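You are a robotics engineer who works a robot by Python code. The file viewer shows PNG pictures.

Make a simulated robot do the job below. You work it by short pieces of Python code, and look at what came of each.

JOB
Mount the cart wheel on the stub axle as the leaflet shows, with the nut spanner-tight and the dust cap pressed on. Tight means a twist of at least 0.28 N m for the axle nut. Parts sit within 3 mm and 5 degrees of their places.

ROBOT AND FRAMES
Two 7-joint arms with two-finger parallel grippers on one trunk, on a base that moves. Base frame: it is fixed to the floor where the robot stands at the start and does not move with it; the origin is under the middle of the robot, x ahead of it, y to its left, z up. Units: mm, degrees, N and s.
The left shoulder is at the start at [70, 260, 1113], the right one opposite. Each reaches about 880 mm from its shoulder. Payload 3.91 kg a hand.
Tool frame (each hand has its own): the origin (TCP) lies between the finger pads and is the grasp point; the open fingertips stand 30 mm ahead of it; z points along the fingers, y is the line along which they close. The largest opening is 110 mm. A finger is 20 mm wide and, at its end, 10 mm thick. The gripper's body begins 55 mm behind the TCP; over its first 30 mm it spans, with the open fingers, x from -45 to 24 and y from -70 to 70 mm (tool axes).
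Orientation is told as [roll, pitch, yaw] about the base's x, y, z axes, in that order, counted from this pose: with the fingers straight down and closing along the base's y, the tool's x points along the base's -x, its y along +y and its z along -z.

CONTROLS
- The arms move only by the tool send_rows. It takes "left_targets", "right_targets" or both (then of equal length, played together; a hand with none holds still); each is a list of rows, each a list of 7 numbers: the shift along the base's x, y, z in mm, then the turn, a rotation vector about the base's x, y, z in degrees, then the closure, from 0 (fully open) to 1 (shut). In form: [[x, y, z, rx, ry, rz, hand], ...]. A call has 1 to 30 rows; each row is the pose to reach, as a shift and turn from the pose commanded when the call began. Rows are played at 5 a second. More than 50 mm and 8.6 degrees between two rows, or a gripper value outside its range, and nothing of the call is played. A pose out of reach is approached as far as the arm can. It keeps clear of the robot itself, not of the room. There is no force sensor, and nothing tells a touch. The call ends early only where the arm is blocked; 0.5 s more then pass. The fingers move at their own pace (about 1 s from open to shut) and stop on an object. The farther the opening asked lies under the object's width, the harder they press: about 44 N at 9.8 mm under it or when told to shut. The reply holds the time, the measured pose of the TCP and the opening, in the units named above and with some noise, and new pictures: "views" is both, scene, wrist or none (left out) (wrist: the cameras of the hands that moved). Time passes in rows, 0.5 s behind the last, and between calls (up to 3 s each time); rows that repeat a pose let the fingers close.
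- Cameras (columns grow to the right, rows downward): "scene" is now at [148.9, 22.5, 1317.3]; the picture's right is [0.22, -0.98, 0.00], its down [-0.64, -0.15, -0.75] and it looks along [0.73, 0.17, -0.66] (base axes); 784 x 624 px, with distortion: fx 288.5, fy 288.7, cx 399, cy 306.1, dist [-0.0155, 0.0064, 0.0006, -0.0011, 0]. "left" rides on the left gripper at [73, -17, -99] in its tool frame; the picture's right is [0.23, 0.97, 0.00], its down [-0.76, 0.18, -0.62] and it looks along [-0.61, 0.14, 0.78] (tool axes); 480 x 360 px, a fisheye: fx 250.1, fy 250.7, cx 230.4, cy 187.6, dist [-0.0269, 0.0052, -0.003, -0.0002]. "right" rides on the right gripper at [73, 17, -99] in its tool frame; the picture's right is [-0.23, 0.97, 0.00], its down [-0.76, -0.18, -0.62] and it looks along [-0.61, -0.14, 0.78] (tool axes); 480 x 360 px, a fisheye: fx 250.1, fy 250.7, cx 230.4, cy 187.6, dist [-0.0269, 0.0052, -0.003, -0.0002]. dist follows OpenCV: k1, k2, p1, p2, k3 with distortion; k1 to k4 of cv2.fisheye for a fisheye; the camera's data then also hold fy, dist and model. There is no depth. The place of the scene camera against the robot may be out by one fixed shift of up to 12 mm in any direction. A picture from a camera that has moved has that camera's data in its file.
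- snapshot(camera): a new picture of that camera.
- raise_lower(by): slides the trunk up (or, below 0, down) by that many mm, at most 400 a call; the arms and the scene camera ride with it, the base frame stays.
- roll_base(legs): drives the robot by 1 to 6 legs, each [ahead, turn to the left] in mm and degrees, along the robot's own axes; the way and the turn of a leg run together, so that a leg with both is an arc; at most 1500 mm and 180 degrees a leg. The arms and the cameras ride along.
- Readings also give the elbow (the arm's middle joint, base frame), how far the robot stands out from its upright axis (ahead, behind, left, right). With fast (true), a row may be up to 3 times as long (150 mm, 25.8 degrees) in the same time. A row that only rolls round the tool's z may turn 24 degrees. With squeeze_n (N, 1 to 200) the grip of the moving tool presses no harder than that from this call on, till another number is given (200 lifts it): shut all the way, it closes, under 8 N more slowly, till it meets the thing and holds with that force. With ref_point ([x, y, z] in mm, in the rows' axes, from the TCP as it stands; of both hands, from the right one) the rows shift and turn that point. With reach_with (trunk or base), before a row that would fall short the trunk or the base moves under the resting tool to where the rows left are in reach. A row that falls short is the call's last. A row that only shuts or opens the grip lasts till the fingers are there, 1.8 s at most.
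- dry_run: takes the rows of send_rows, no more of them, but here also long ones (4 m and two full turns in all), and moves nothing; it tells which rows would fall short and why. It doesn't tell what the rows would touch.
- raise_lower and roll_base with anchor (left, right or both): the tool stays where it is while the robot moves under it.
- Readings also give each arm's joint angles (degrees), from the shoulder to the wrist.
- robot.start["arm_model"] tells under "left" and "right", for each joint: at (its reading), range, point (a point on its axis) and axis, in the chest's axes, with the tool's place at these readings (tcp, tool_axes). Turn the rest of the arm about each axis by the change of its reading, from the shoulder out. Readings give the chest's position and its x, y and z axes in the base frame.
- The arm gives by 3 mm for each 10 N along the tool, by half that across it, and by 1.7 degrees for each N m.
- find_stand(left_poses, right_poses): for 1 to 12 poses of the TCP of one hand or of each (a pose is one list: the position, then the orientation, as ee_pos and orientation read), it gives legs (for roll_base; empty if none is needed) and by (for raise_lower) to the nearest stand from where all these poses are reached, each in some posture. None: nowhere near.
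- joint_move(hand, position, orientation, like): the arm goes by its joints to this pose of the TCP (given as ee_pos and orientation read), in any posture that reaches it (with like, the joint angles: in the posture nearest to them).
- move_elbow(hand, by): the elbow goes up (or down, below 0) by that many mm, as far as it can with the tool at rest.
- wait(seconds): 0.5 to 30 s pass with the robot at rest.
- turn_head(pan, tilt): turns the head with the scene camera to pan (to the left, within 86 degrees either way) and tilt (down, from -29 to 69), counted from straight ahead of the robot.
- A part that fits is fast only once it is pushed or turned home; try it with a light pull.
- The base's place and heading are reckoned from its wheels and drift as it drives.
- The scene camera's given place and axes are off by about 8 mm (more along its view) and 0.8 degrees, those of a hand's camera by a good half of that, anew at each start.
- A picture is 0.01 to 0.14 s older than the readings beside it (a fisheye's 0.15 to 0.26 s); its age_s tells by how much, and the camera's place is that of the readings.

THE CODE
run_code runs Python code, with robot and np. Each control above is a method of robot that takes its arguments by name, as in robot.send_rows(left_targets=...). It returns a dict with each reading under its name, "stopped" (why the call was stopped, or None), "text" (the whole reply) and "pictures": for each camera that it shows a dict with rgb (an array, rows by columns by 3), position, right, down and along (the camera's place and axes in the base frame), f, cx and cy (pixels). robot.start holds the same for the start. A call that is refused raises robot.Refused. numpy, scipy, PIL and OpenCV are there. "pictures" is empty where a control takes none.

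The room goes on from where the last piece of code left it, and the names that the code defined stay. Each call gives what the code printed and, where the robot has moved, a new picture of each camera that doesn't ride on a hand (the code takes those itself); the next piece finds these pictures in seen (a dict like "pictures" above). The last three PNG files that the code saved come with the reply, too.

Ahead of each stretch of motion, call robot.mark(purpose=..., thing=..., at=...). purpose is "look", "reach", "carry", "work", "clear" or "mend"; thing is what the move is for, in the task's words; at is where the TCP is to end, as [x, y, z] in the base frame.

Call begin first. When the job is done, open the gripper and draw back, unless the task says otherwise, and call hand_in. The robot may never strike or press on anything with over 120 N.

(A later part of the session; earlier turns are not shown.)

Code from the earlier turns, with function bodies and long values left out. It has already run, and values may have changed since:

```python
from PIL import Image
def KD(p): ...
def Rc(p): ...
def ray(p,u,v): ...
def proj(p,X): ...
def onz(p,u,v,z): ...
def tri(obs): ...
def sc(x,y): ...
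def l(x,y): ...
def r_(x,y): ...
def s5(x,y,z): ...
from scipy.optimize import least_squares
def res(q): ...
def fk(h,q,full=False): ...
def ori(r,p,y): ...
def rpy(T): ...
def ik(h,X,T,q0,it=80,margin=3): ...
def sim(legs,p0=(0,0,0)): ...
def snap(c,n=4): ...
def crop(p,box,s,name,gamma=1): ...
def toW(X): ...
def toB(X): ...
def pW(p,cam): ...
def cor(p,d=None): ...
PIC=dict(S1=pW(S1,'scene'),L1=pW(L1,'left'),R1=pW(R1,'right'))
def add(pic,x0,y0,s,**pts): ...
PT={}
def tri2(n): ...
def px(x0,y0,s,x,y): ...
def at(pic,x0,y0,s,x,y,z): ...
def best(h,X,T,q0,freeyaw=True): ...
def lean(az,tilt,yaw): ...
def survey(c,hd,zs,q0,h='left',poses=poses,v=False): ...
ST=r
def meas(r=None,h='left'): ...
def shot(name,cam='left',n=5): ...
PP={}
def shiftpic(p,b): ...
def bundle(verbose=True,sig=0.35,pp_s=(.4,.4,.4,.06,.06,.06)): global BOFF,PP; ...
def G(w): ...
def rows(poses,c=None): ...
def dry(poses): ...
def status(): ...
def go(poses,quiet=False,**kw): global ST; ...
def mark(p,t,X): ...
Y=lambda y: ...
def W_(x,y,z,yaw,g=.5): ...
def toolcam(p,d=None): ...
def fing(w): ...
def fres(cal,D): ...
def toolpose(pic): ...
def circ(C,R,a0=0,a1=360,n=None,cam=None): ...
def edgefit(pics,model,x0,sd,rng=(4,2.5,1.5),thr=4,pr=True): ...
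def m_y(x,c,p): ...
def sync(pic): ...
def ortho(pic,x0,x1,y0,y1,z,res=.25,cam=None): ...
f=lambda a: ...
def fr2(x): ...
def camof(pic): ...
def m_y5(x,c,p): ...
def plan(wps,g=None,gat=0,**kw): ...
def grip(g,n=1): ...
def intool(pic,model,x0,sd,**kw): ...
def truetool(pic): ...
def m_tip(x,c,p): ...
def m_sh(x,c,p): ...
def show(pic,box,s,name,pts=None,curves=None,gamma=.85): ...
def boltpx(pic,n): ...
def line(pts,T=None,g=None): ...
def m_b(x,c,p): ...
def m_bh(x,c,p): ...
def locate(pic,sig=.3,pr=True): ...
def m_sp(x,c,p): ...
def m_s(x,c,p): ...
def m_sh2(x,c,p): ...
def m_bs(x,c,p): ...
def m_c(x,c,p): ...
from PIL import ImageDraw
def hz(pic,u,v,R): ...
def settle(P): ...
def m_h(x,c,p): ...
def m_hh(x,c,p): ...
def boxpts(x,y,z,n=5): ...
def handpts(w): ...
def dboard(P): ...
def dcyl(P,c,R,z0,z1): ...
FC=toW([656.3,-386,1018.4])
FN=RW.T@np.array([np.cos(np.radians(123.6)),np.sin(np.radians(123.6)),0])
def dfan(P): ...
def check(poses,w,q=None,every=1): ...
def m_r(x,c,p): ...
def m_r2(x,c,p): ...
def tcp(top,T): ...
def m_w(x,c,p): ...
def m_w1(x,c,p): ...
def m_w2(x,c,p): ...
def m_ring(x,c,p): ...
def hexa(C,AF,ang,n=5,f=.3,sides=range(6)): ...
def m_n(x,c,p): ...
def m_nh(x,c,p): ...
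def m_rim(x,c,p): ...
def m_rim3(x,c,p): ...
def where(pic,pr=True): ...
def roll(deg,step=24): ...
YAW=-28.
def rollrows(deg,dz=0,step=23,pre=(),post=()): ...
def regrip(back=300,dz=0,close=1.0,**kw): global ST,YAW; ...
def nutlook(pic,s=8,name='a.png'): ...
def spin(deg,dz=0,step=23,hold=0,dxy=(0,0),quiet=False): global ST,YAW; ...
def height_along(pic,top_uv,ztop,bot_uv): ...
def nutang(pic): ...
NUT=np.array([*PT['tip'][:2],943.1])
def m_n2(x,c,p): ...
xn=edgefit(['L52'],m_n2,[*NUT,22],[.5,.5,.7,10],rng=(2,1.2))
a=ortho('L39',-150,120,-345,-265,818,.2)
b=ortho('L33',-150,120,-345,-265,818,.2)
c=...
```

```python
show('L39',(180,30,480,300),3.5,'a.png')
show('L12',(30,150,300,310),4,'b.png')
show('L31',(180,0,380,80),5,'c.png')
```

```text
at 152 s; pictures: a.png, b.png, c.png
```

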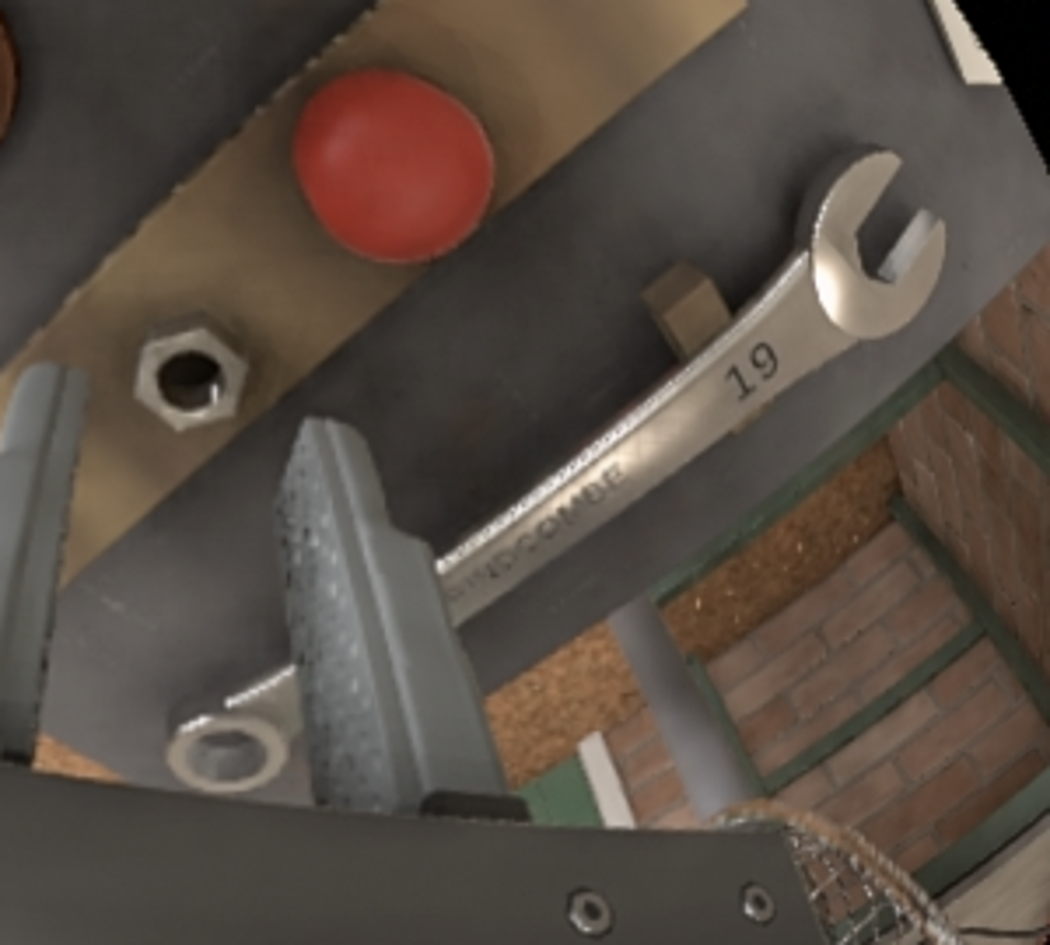

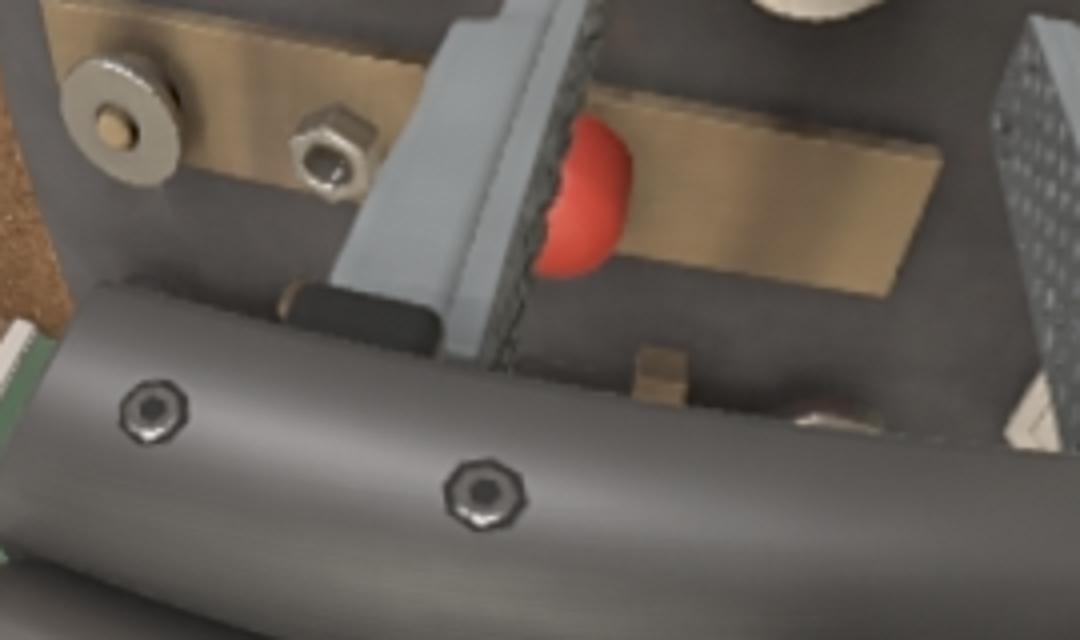

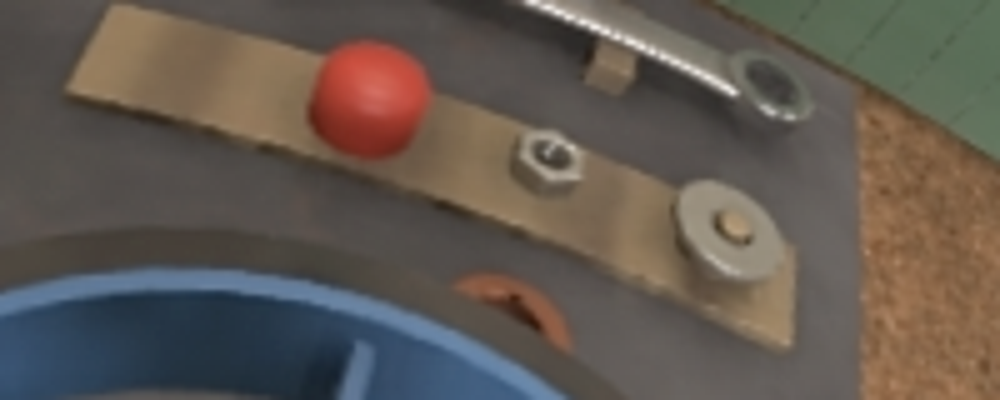

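```python
P=settle(plan([(np.array([-4,14,1005.]),Y(-289)),(np.array([4,-150,985.]),Y(-225)),(np.array([10,-306,868.]),Y(-180))],rnd=14))
print(len(P));check(P,40);r=dry(P)
check(line([[10,-306,835]],T=Y(-180)),40)
```

```text
19
0 [ -4.   14.1 978.8] board 156 arm 232 wall 358 wheel 38 axle 2 table 147 fan 285 e0 [ 106.   34. -124.  125.  -62.   -3. -100.]
1 [  -3.9   11.4 1003.5] board 168 arm 243 wall 359 wheel 63 axle 27 table 172 fan 286 e0 [ 109.   34. -123.  126.  -63.    1.  -95.]
2 [  -2.9   -8.  1002.3] board 170 arm 241 wall 362 wheel 62 axle 26 table 171 fan 266 e0 [ 108.   31. -122.  124.  -63.    1.  -86.]
3 [ -2.  -27.8 999.9] board 170 arm 239 wall 366 wheel 59 axle 26 table 168 fan 249 e0 [ 107.   28. -121.  122.  -63.    2.  -77.]
4 [ -1.  -47.6 997.5] board 168 arm 237 wall 365 wheel 57 axle 36 table 166 fan 237 e0 [ 106.   25. -120.  120.  -63.    2.  -68.]
5 [ -0.  -67.4 995.1] board 165 arm 235 wall 361 wheel 55 axle 49 table 164 fan 228 e0 [ 105.   22. -119.  117.  -63.    3.  -60.]
6 [  0.9 -87.2 992.7] board 163 arm 233 wall 354 wheel 52 axle 64 table 161 fan 223 e0 [ 104.   19. -118.  115.  -64.    3.  -51.]
7 [   1.9 -107.   990.2] board 162 arm 231 wall 342 wheel 50 axle 78 table 159 fan 215 e0 [ 103.   16. -117.  112.  -64.    4.  -43.]
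8 [   2.9 -126.8  987.8] board 159 arm 229 wall 332 wheel 49 axle 93 table 156 fan 190 e0 [ 102.   14. -116.  109.  -65.    4.  -36.]
9 [   3.8 -146.7  985.2] board 150 arm 227 wall 324 wheel 52 axle 109 table 154 fan 167 e0 [ 101.   11. -115.  106.  -66.    5.  -28.]
10 [   4.9 -172.1  968.4] board 137 arm 219 wall 317 wheel 57 axle 111 table 137 fan 140 e0 [  99.    7. -114.  100.  -66.    5.  -21.]
11 [   5.9 -198.9  948.3] board 125 arm 209 wall 313 wheel 75 axle 119 table 117 fan 117 e0 [  96.    3. -114.   94.  -66.    4.  -16.]
12 [   6.9 -225.7  928.2] board 114 arm 198 wall 311 wheel 89 axle 138 table 97 fan 96 e0 [  93.   -1. -114.   86.  -66.    4.  -10.]
13 [   7.9 -252.5  908.2] board 105 arm 188 wall 312 wheel 96 axle 163 table 77 fan 68 e0 [  90.   -5. -115.   78.  -66.    5.   -6.]
14 [   9.  -279.2  888.1] board 94 arm 178 wall 310 wheel 117 axle 190 table 57 fan 38 e0 [  86.  -10. -115.   69.  -66.    5.   -2.]
15 [   9.7 -297.1  874.7] board 87 arm 172 wall 309 wheel 134 axle 209 table 43 fan 24 e0 [  84.  -14. -116.   62.  -66.    6.    0.]
16 [  10. -306.  868.] board 84 arm 169 wall 308 wheel 143 axle 219 table 37 fan 18 e0 [  83.  -15. -116.   57.  -66.    7.    1.]
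17 [  10. -306.  868.] board 84 arm 169 wall 308 wheel 143 axle 219 table 37 fan 18 e0 [  83.  -15. -116.   57.  -66.    7.    1.]
18 [  10. -306.  868.] board 84 arm 169 wall 308 wheel 143 axle 219 table 37 fan 18 e0 [  83.  -15. -116.   57.  -66.    7.    1.]
every row is in reach
0 [  10. -306.  835.] board 69 arm 154 wall 308 wheel 137 axle 219 table 4 fan 26 e0 [  77.  -16. -114.   51.  -66.    3.   -5.]
at 152 s; pictures: scene
```

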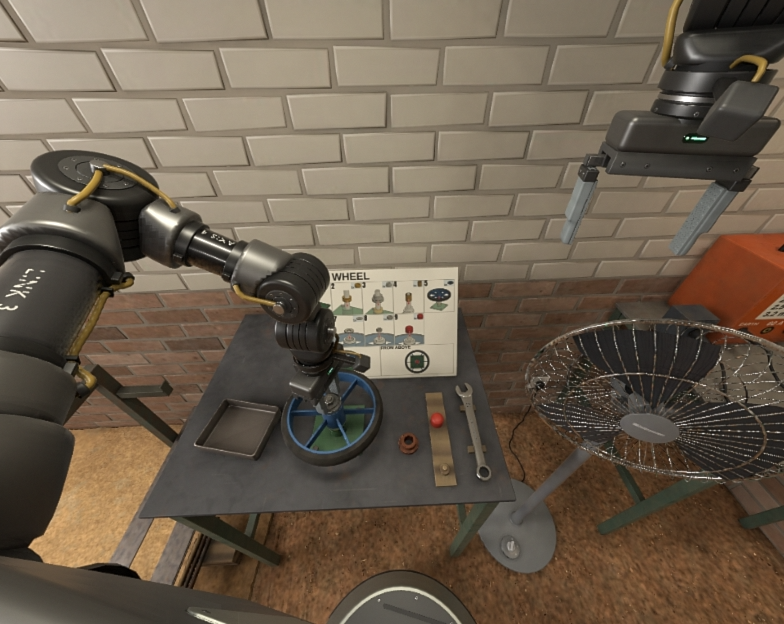

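```python
print(FC,FN)
e1=np.cross(FN,[1,0,0]);e1/=np.linalg.norm(e1);e2=np.cross(FN,e1)
a=np.linspace(0,2*np.pi,120)
S=shot('S52','scene',3)
print([k for k in PIC if k[0] in 'SR'])
```

```text
[-124.8 -570.7 1018.4] [-0.8  0.6  0. ]
['S1', 'R1', 'S2', 'R2', 'S3', 'S5', 'S12', 'S16', 'S26', 'S39', 'S52']
at 152 s; pictures: none, as the robot has not moved
```

```python
e1=np.array([0,0,1.]);e1=e1-FN*(e1@FN);e1/=np.linalg.norm(e1);e2=np.cross(FN,e1)
def fanring(R=190,n=0,N=90):
    a=np.linspace(0,2*np.pi,N);return FC+n*FN+R*(np.cos(a)[:,None]*e1+np.sin(a)[:,None]*e2)
print(np.round(FN,3).tolist(),e2)
show('S52',(480,270,784,520),3.2,'a.png',curves=[fanring()])
show('R2',(0,0,480,360),2,'b.png',curves=[fanring()])
show('L39',(280,150,480,360),4,'c.png',curves=[fanring()])
```

```text
[-0.829, 0.56, 0.0] [ 0.6  0.8 -0. ]
at 152 s; pictures: a.png, b.png, c.png
```

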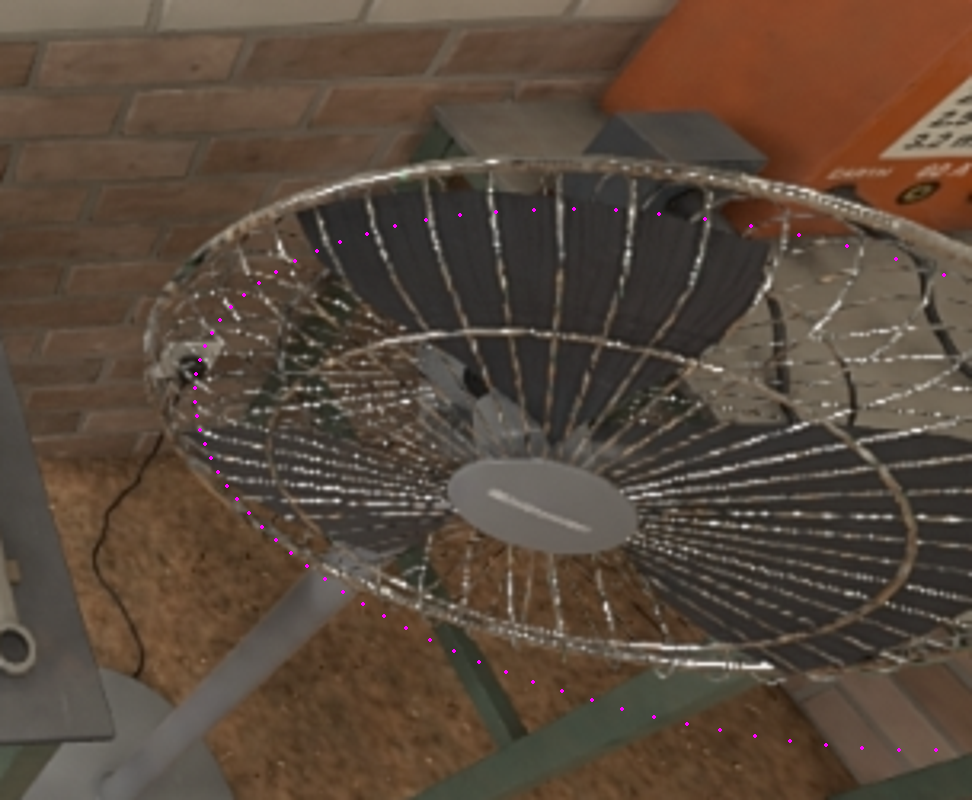

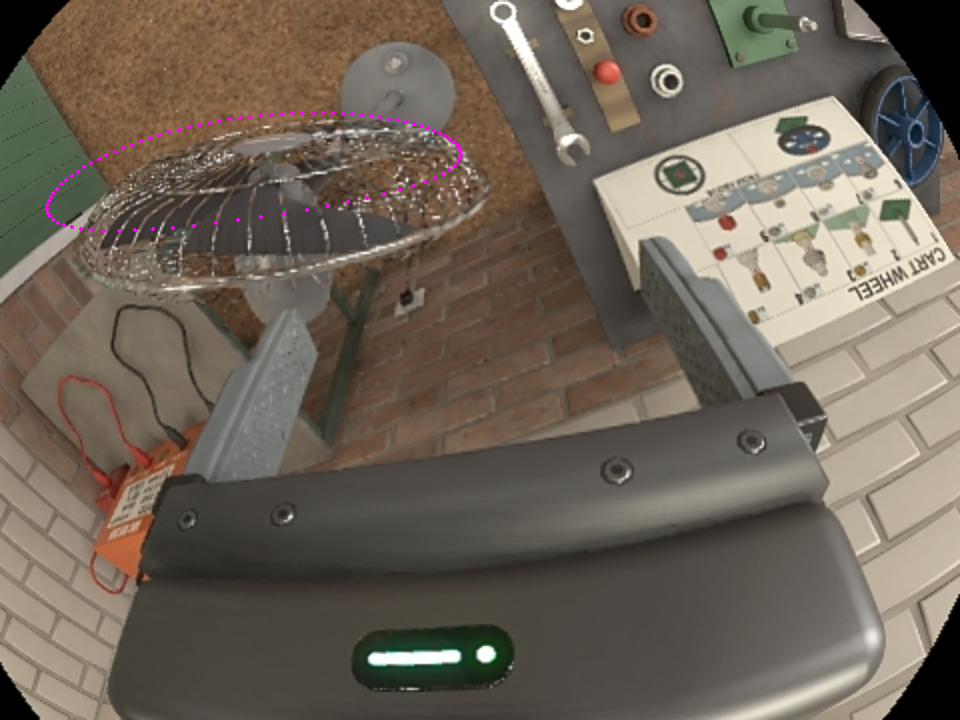

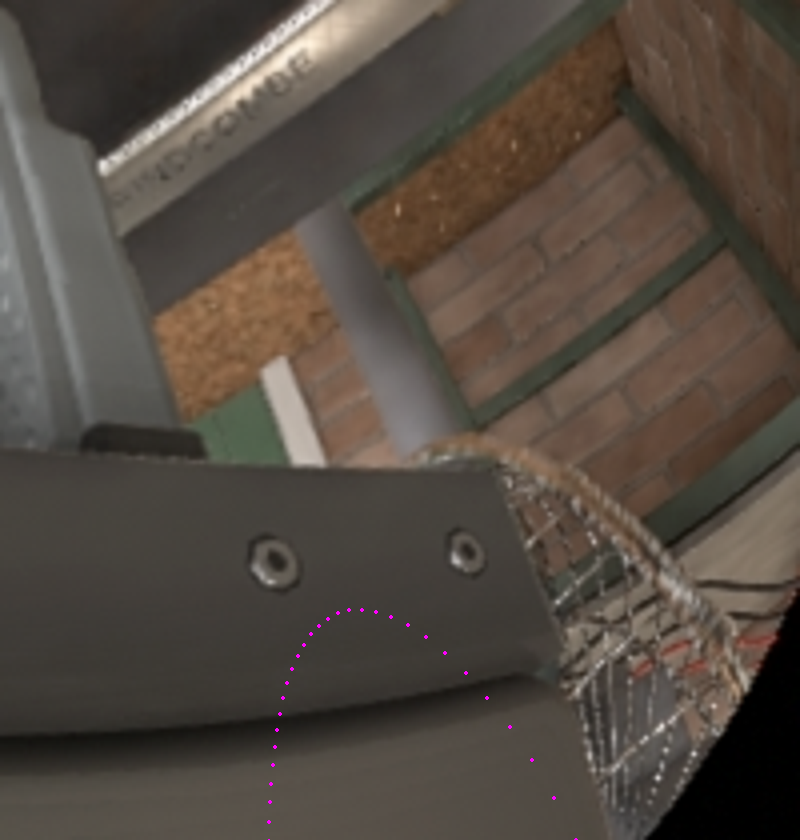

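```python
FP=[('S52',px(480,270,3.2,x,y)) for x,y in [(150,345),(185,275),(260,222),(350,185),(480,163),(600,162),(720,180),(850,212),(960,252),(165,415),(230,500),(300,560),(400,608),(520,640),(650,660)]]
FP+=[('R2',px(0,0,2,x,y)) for x,y in [(488,190),(470,208),(420,236),(350,260),(280,277),(200,290),(130,288),(85,272),(74,245)]]
FP+=[('L39',px(280,150,4,x,y)) for x,y in [(430,452),(480,443),(540,465),(600,508),(660,570),(710,635),(742,685)]]
def ringpts(x,N=720):
    n=np.array([np.cos(x[3])*np.cos(x[4]),np.sin(x[3])*np.cos(x[4]),np.sin(x[4])]);a1=np.cross(n,[0,0,1]);a1/=np.linalg.norm(a1);a2=np.cross(n,a1);a=np.linspace(0,2*np.pi,N)
    return x[:3]+x[5]*(np.cos(a)[:,None]*a1+np.sin(a)[:,None]*a2),n
def ff(x):
    C,n=ringpts(x,2000);U={p:proj(camof(p),C) for p in ['S52','R2','L39']}
    return [np.nanmin(np.linalg.norm(U[p]-np.array(uv),axis=1)) for p,uv in FP]
s=least_squares(ff,[-60,-590,1030,np.radians(146),0,195],loss='soft_l1',x_scale=[10,10,10,.05,.05,10],diff_step=1e-3)
xf=s.x;C,n=ringpts(xf);print(np.round(xf[:3]),np.degrees(xf[3:5]),xf[5],np.round(s.fun,1).tolist());print('nearest v',C[C[:,1].argmax()])
C,n=ringpts(xf,90)
show('S52',(480,270,784,520),3.2,'a.png',curves=[C]);show('R2',(0,0,480,360),2,'b.png',curves=[C]);show('R1',(0,0,480,360),2,'c.png',curves=[C])
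```

```text
[ -81. -587.  989.] [149.4   0.5] 205.51828145926848 [0.6, 0.1, 0.8, 0.1, 0.5, 0.6, 0.6, 0.6, 0.3, 0.9, 1.0, 1.5, 1.5, 0.2, 1.2, 1.4, 1.1, 0.8, 0.1, 0.7, 1.6, 0.3, 0.7, 0.9, 0.4, 0.4, 0.1, 0.2, 0.5, 0.2, 0.4]
nearest v [  23.9 -409.9  987. ]
at 152 s; pictures: a.png, b.png, c.png
```

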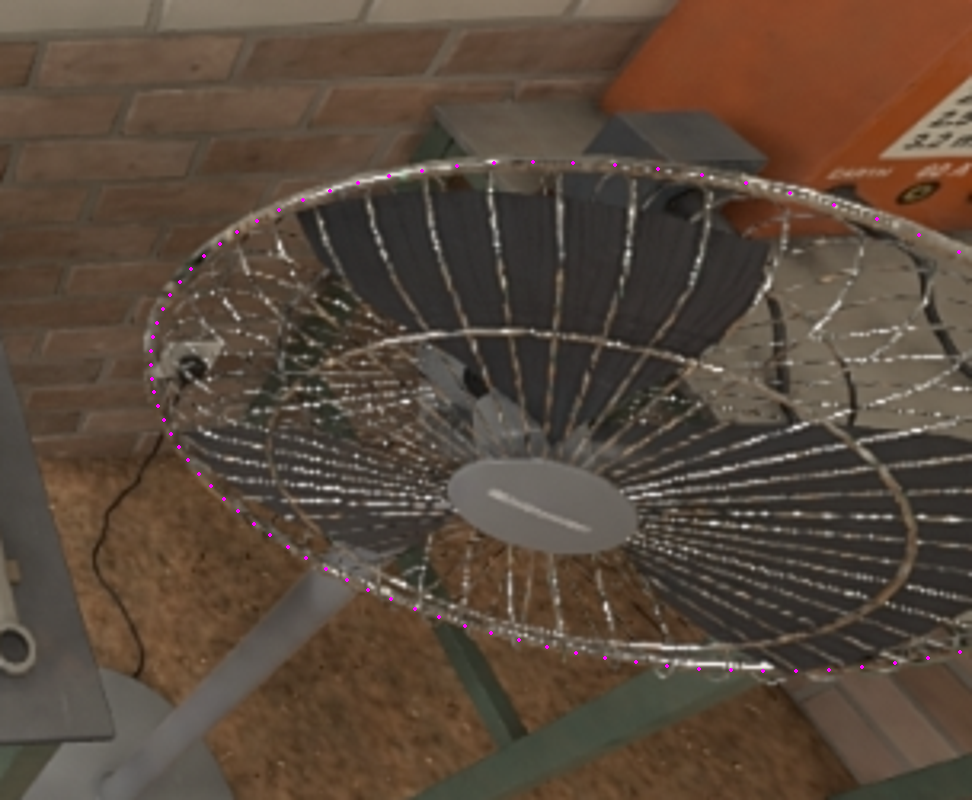

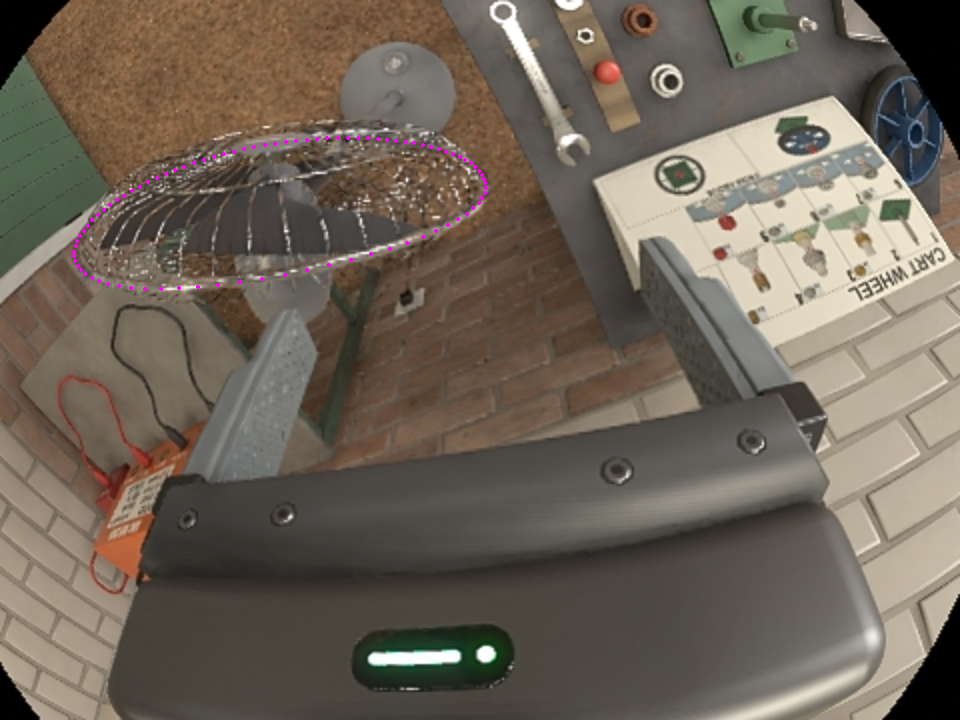

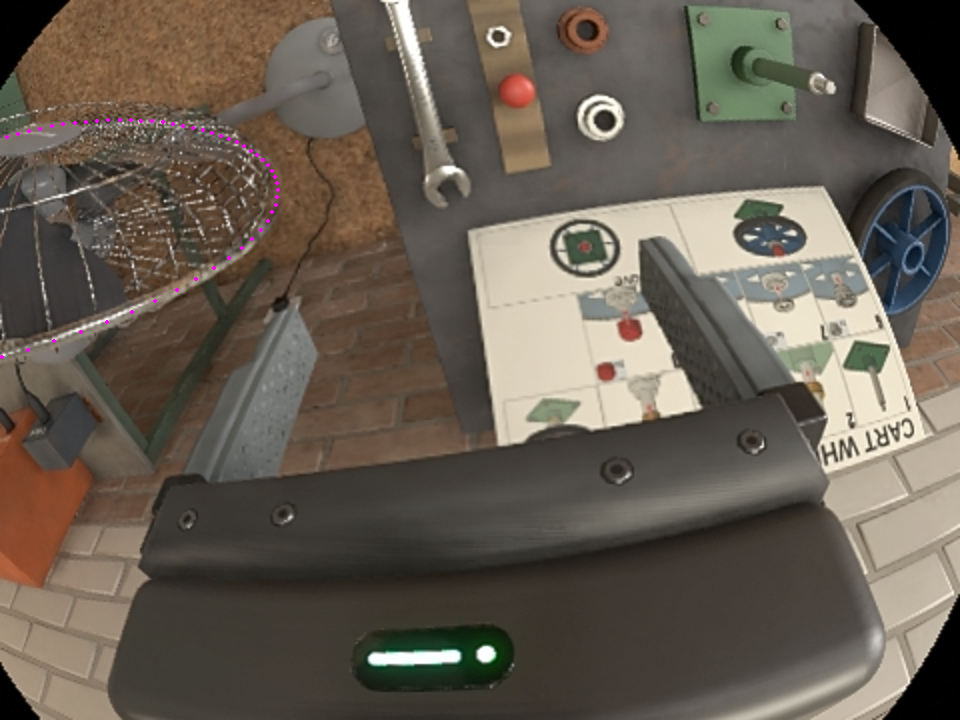

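```python
FC=xf[:3].copy();FN=ringpts(xf)[1]
def dfan(P):
    d=P-FC;n=d@FN;r=np.linalg.norm(d-n[:,None]*FN,axis=1);return np.hypot(np.maximum(r-206,0),np.maximum(np.abs(n)-50,0))
TS=lean(90,2.5,-180)
P=settle(plan([(np.array([-4,14,1005.]),Y(-289)),(np.array([4,-150,985.]),Y(-225)),(np.array([10,-302,862.]),TS)],rnd=14))
check(P[-7:-2],40);check(line([[10,-305,835]],T=TS),40)
mark('reach','spanner',[10,-305,835])
go(P);YAW=-180
shot('L53');sync('L53');show('L53',(0,0,480,360),2.2,'a.png')
```

```text
0 [   6.9 -223.8  925.3] board 112 arm 196 wall 311 wheel 83 axle 133 table 93 fan 84 e0 [  91.    1. -113.   87.  -66.    2.  -11.]
1 [   7.9 -249.9  904.2] board 103 arm 186 wall 311 wheel 89 axle 156 table 72 fan 63 e0 [  88.   -3. -113.   79.  -66.    2.   -7.]
2 [   9.  -275.9  883.1] board 92 arm 176 wall 310 wheel 109 axle 182 table 50 fan 38 e0 [  85.   -8. -113.   71.  -65.    2.   -3.]
3 [   9.7 -293.3  869. ] board 84 arm 169 wall 309 wheel 127 axle 202 table 36 fan 21 e0 [  83.  -11. -113.   64.  -65.    3.   -0.]
4 [  10. -302.  862.] board 81 arm 166 wall 308 wheel 133 axle 211 table 29 fan 11 e0 [  82.  -12. -113.   61.  -65.    3.    1.]
0 [  10. -305.  835.] board 69 arm 153 wall 308 wheel 132 axle 213 table 2 fan 10 e0 [  77.  -14. -113.   55.  -65.    1.   -4.]
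t 156.4 stop None X [   9.8 -300.9  861.8] rpy [  2.7   0.  179.9] | err [-0.16, 1.14, -0.2] [-0.2, 0.0, -0.05] w 39.6 q [81.8, -12.1, -113.9, 61.3, -64.1, 3.3, 1.0] el [ -28.2  -76.  1219.2] chest [-480.5 -110.6 1283.7]
tool-cmd [1.21, 1.06, 0.59] [-0.16, 0.07, -0.19]
at 156 s; pictures: scene, a.png
```

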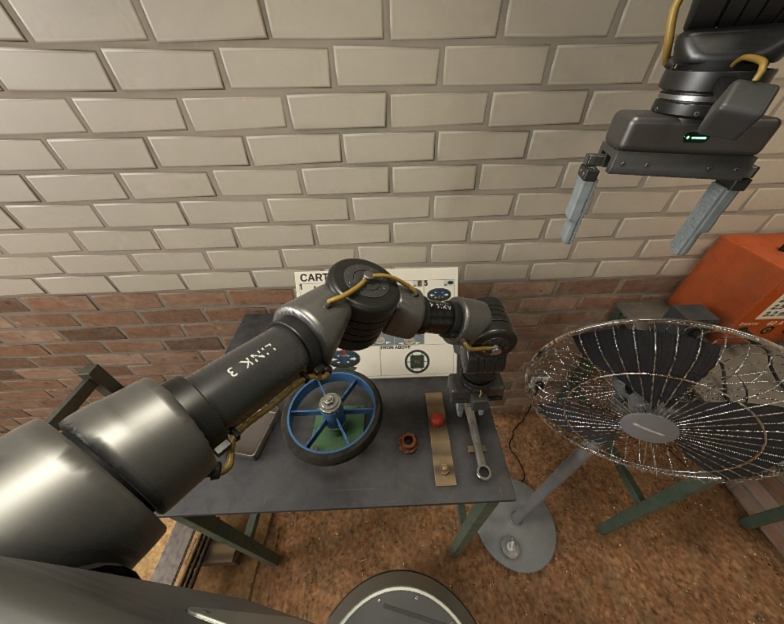

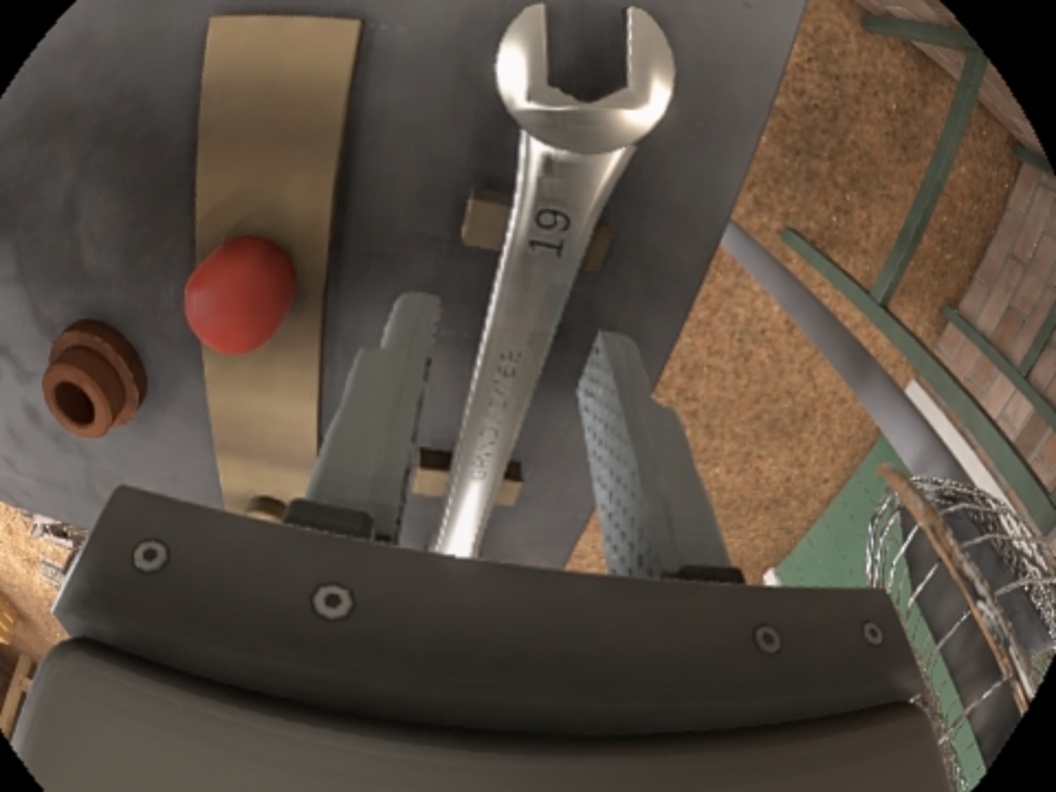

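```python
show('L53',(195,0,325,135),7.5,'a.png',pts={'':np.array([84,-305,819])})
show('L53',(10,0,180,210),5,'b.png',pts={k:PT[k] for k in ['brown','sFL','sFR']})
show('L39',(350,55,470,165),8,'c.png')
```

```text
at 156 s; pictures: a.png, b.png, c.png
```

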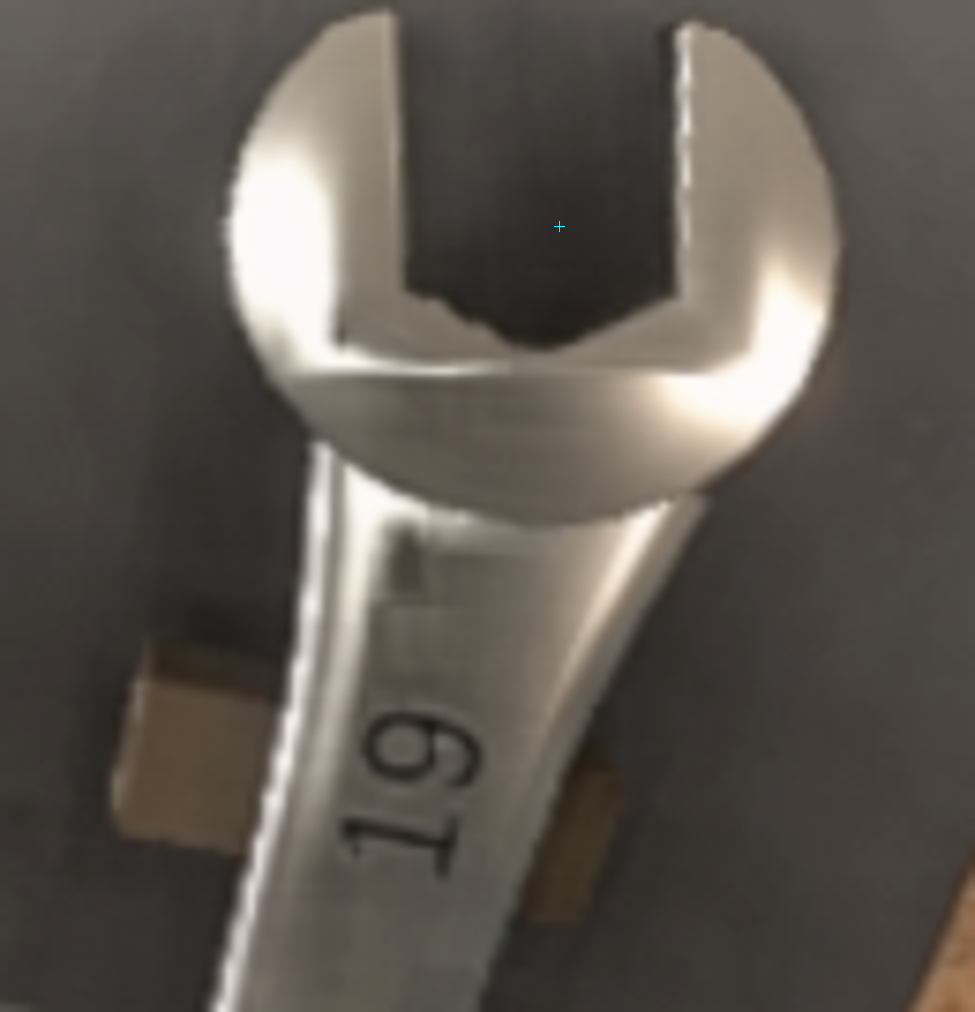

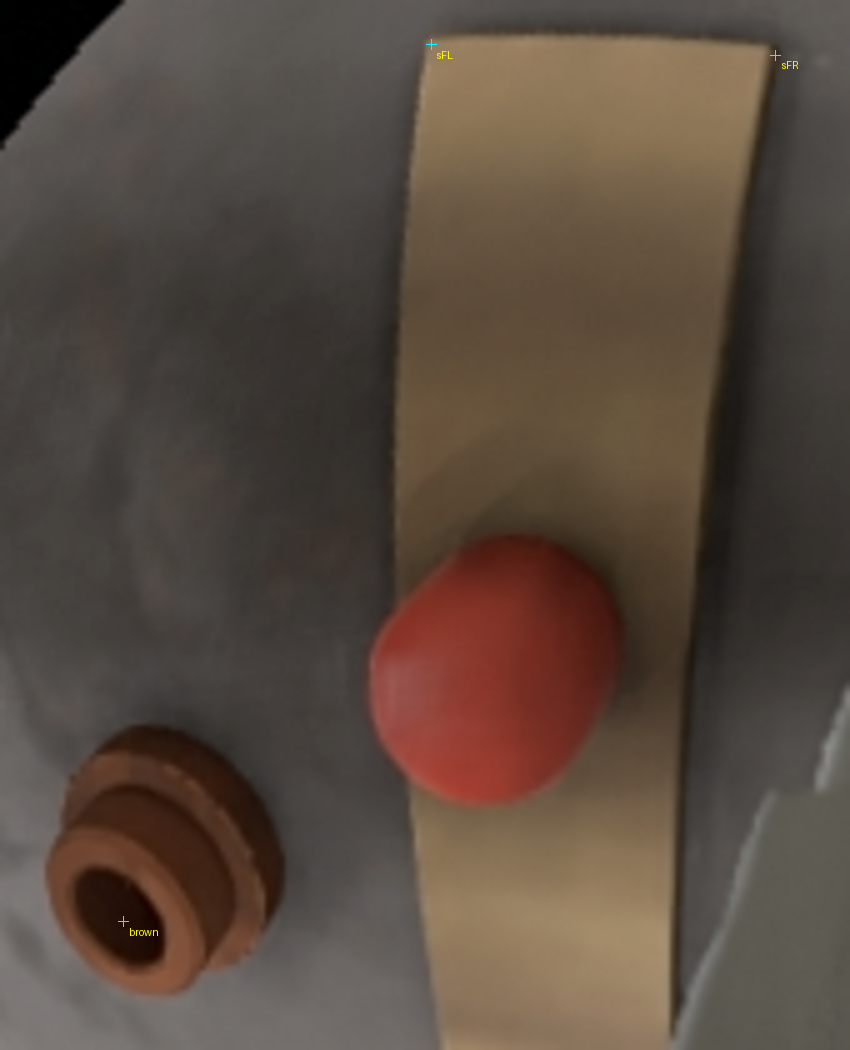

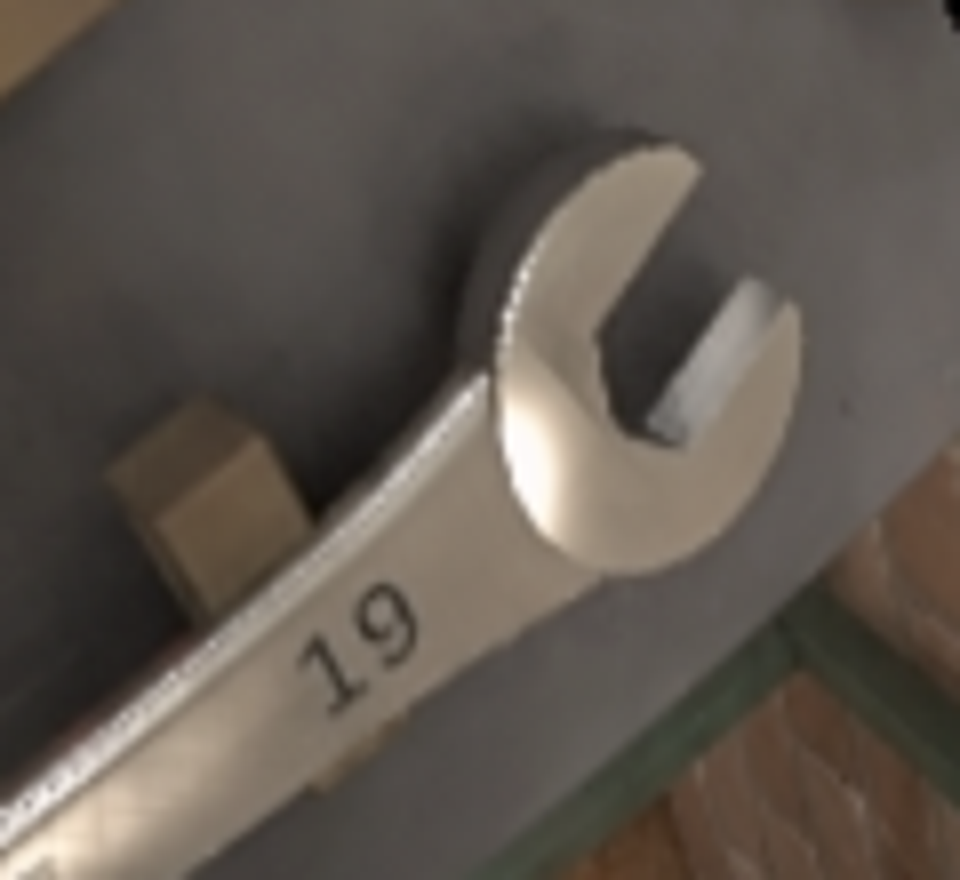

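```python
add('L53',10,0,5,sFL=(428,37),sFR=(770,46),brown=(120,917))
locate('L53')
A=dict(tL=(392,12),tR=(688,22),cL=(407,289),cR=(682,297),thr=(540,351),bN=(116,833),bF=(135,678),bR=(578,925))
Bq=dict(tL=(702,167),tR=(790,300),cL=(596,338),cR=(686,448),thr=(612,418),bN=(153,522),bF=(258,434),bR=(328,795))
for k in A:
    X,e=tri([(camof('L53'),*px(195,0,7.5,*A[k])),(camof('L39'),*px(350,55,8,*Bq[k]))]);print(k,np.round(X,1).tolist(),e)
for k,(x,y) in dict(tRlow=(748,277),cRlow=(643,422)).items():
    o,d=ray(camof('L39'),*px(350,55,8,x,y));Xt,_=tri([(camof('L53'),*px(195,0,7.5,*A[k[:2]])),(camof('L39'),*px(350,55,8,*Bq[k[:2]]))])
    t=(Xt[:2]-o[:2])@d[:2]/(d[:2]@d[:2]);print(k,np.round(o+t*d,1))
im=ortho('L53',-80,110,-345,-265,817,.2);im=Image.fromarray(im);d=ImageDraw.Draw(im)
for u in range(-80,111,10):d.line([0,(110-u)/.2,10,(110-u)/.2],fill=(0,255,255));d.text((12,(110-u)/.2-5),str(u),fill=(255,255,0))
for v in range(-340,-265,10):d.line([(-265-v)/.2,0,(-265-v)/.2,950],fill=(0,120,120));d.text(((-265-v)/.2,2),str(v),fill=(255,255,0))
im.save('a.png')
```

```text
L53 res [-0.1, 0.1, 0.2, 0.1, -0.1, -0.1] tool [10.14, -301.6, 862.66] [2.67, -0.09, 179.75] -cmd [0.14, 0.4, 0.66]
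tL [95.3, -290.6, 819.3] [0.1, 0.1]
tR [100.8, -310.3, 819.3] [0.0, 0.0]
cL [75.3, -296.8, 819.5] [0.2, 0.2]
cR [80.7, -315.3, 819.5] [0.3, 0.3]
thr [73.7, -306.8, 818.5] [0.4, 0.4]
bN [27.2, -286.0, 812.1] [0.1, 0.1]
bF [40.5, -285.0, 813.1] [0.2, 0.2]
bR [28.3, -324.3, 814.4] [0.1, 0.1]
tRlow [ 100.7 -310.3  812.7]
cRlow [  80.6 -315.3  812.5]
at 156 s; pictures: a.png
```

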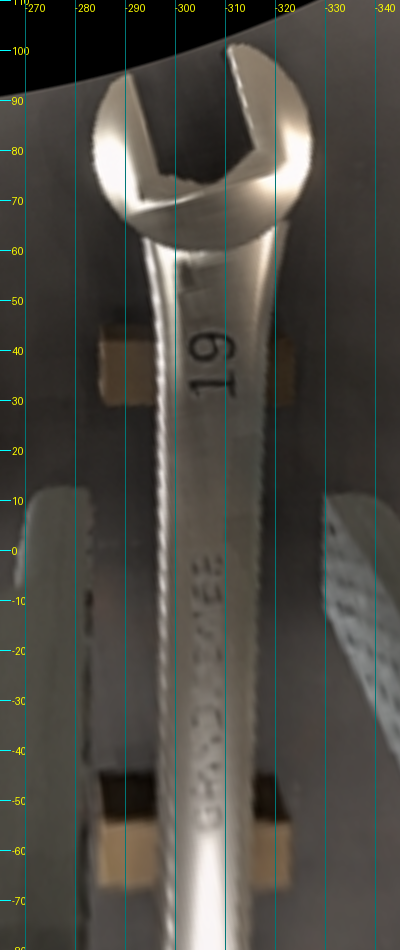

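```python
TS=lean(90,2.5,-180.4);XS=np.array([12.4,-306.3,834.6])
mark('reach','spanner',XS)
P=plan([(np.array([12,-305.5,850.]),TS),(XS,TS)],acc=7,rnd=4)
go(P+[P[-1]]);shot('L54')
go(grip(1.0,2))
shot('L55');show('L54',(0,0,480,360),2,'a.png');show('L55',(0,0,480,360),2,'b.png')
```

```text
t 157.5 stop None X [  12.5 -307.5  834.1] rpy [  2.5  -0.1 179.5] | err [0.05, -1.16, -0.5] [0.0, 0.12, -0.15] w 39.6 q [78.6, -14.5, -116.4, 54.9, -61.8, 4.2, -2.5] el [ -37.6  -86.8 1198.2] chest [-480.5 -110.9 1283.7]
t 158.5 stop None X [  10.2 -307.4  835. ] rpy [  2.5  -0.1 179.4] | err [-2.23, -1.13, 0.4] [0.0, 0.12, -0.25] w 20.0 q [78.7, -14.5, -116.4, 54.8, -61.9, 4.3, -2.5] el [ -35.9  -86.1 1199.1] chest [-480.6 -110.8 1283.7]
at 159 s; pictures: scene, a.png, b.png
```

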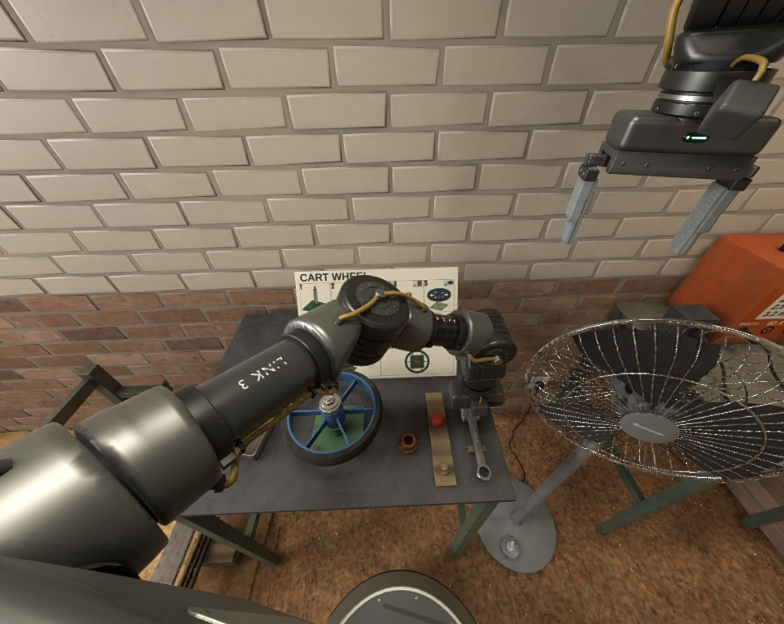

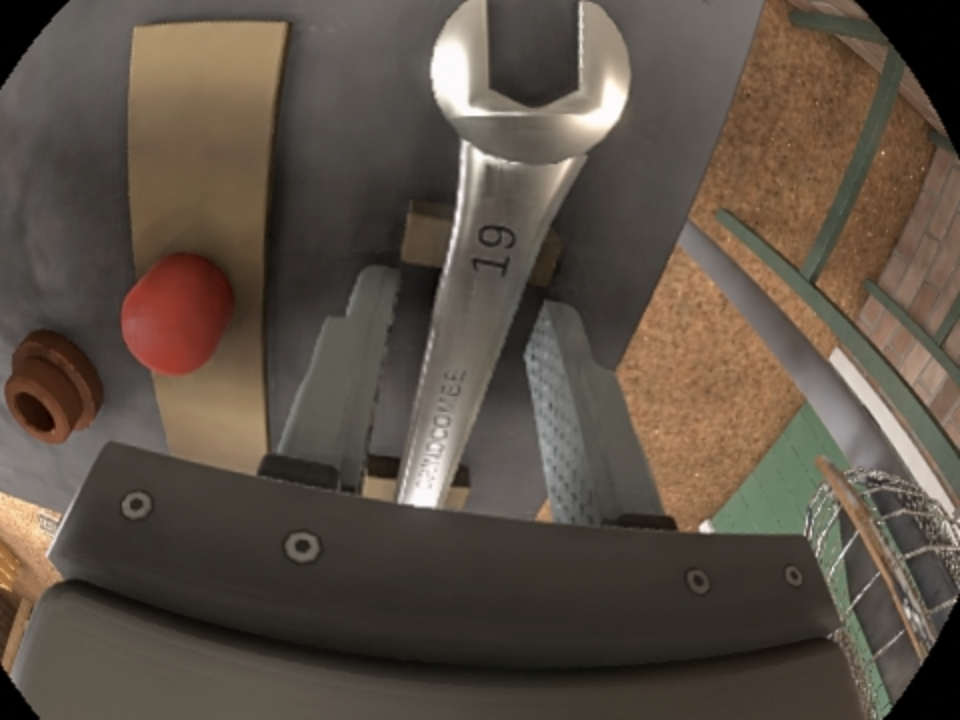

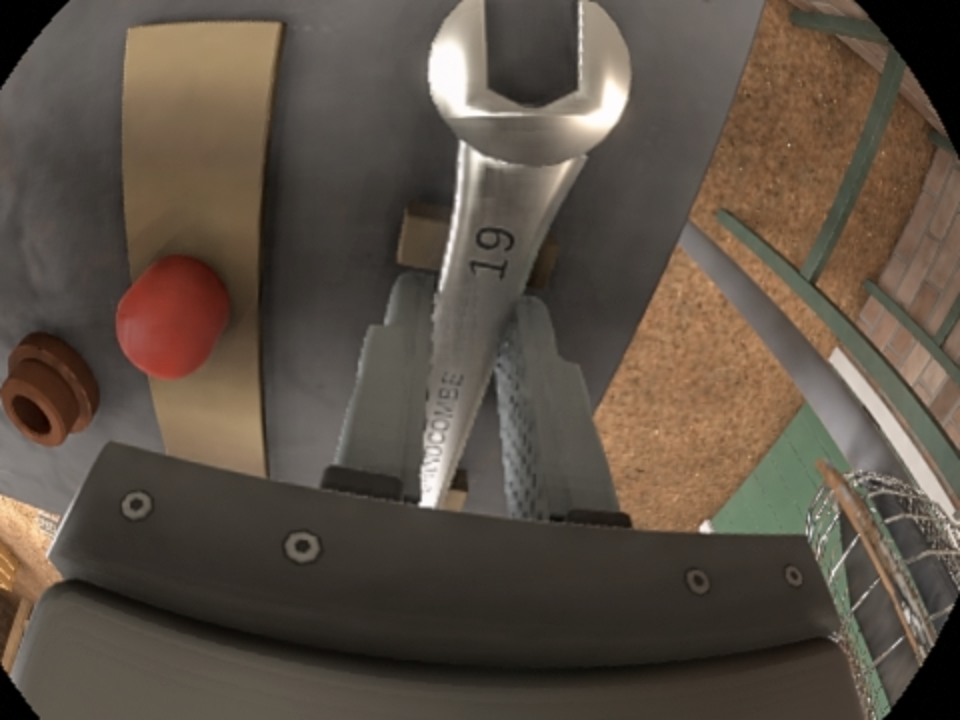

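```python
show('L55',(0,0,160,230),4.5,'a.png',pts={k:PT[k] for k in ['brown','sFL','sFR']})
show('L55',(190,0,330,150),7,'b.png')
```

```text
at 159 s; pictures: a.png, b.png
```

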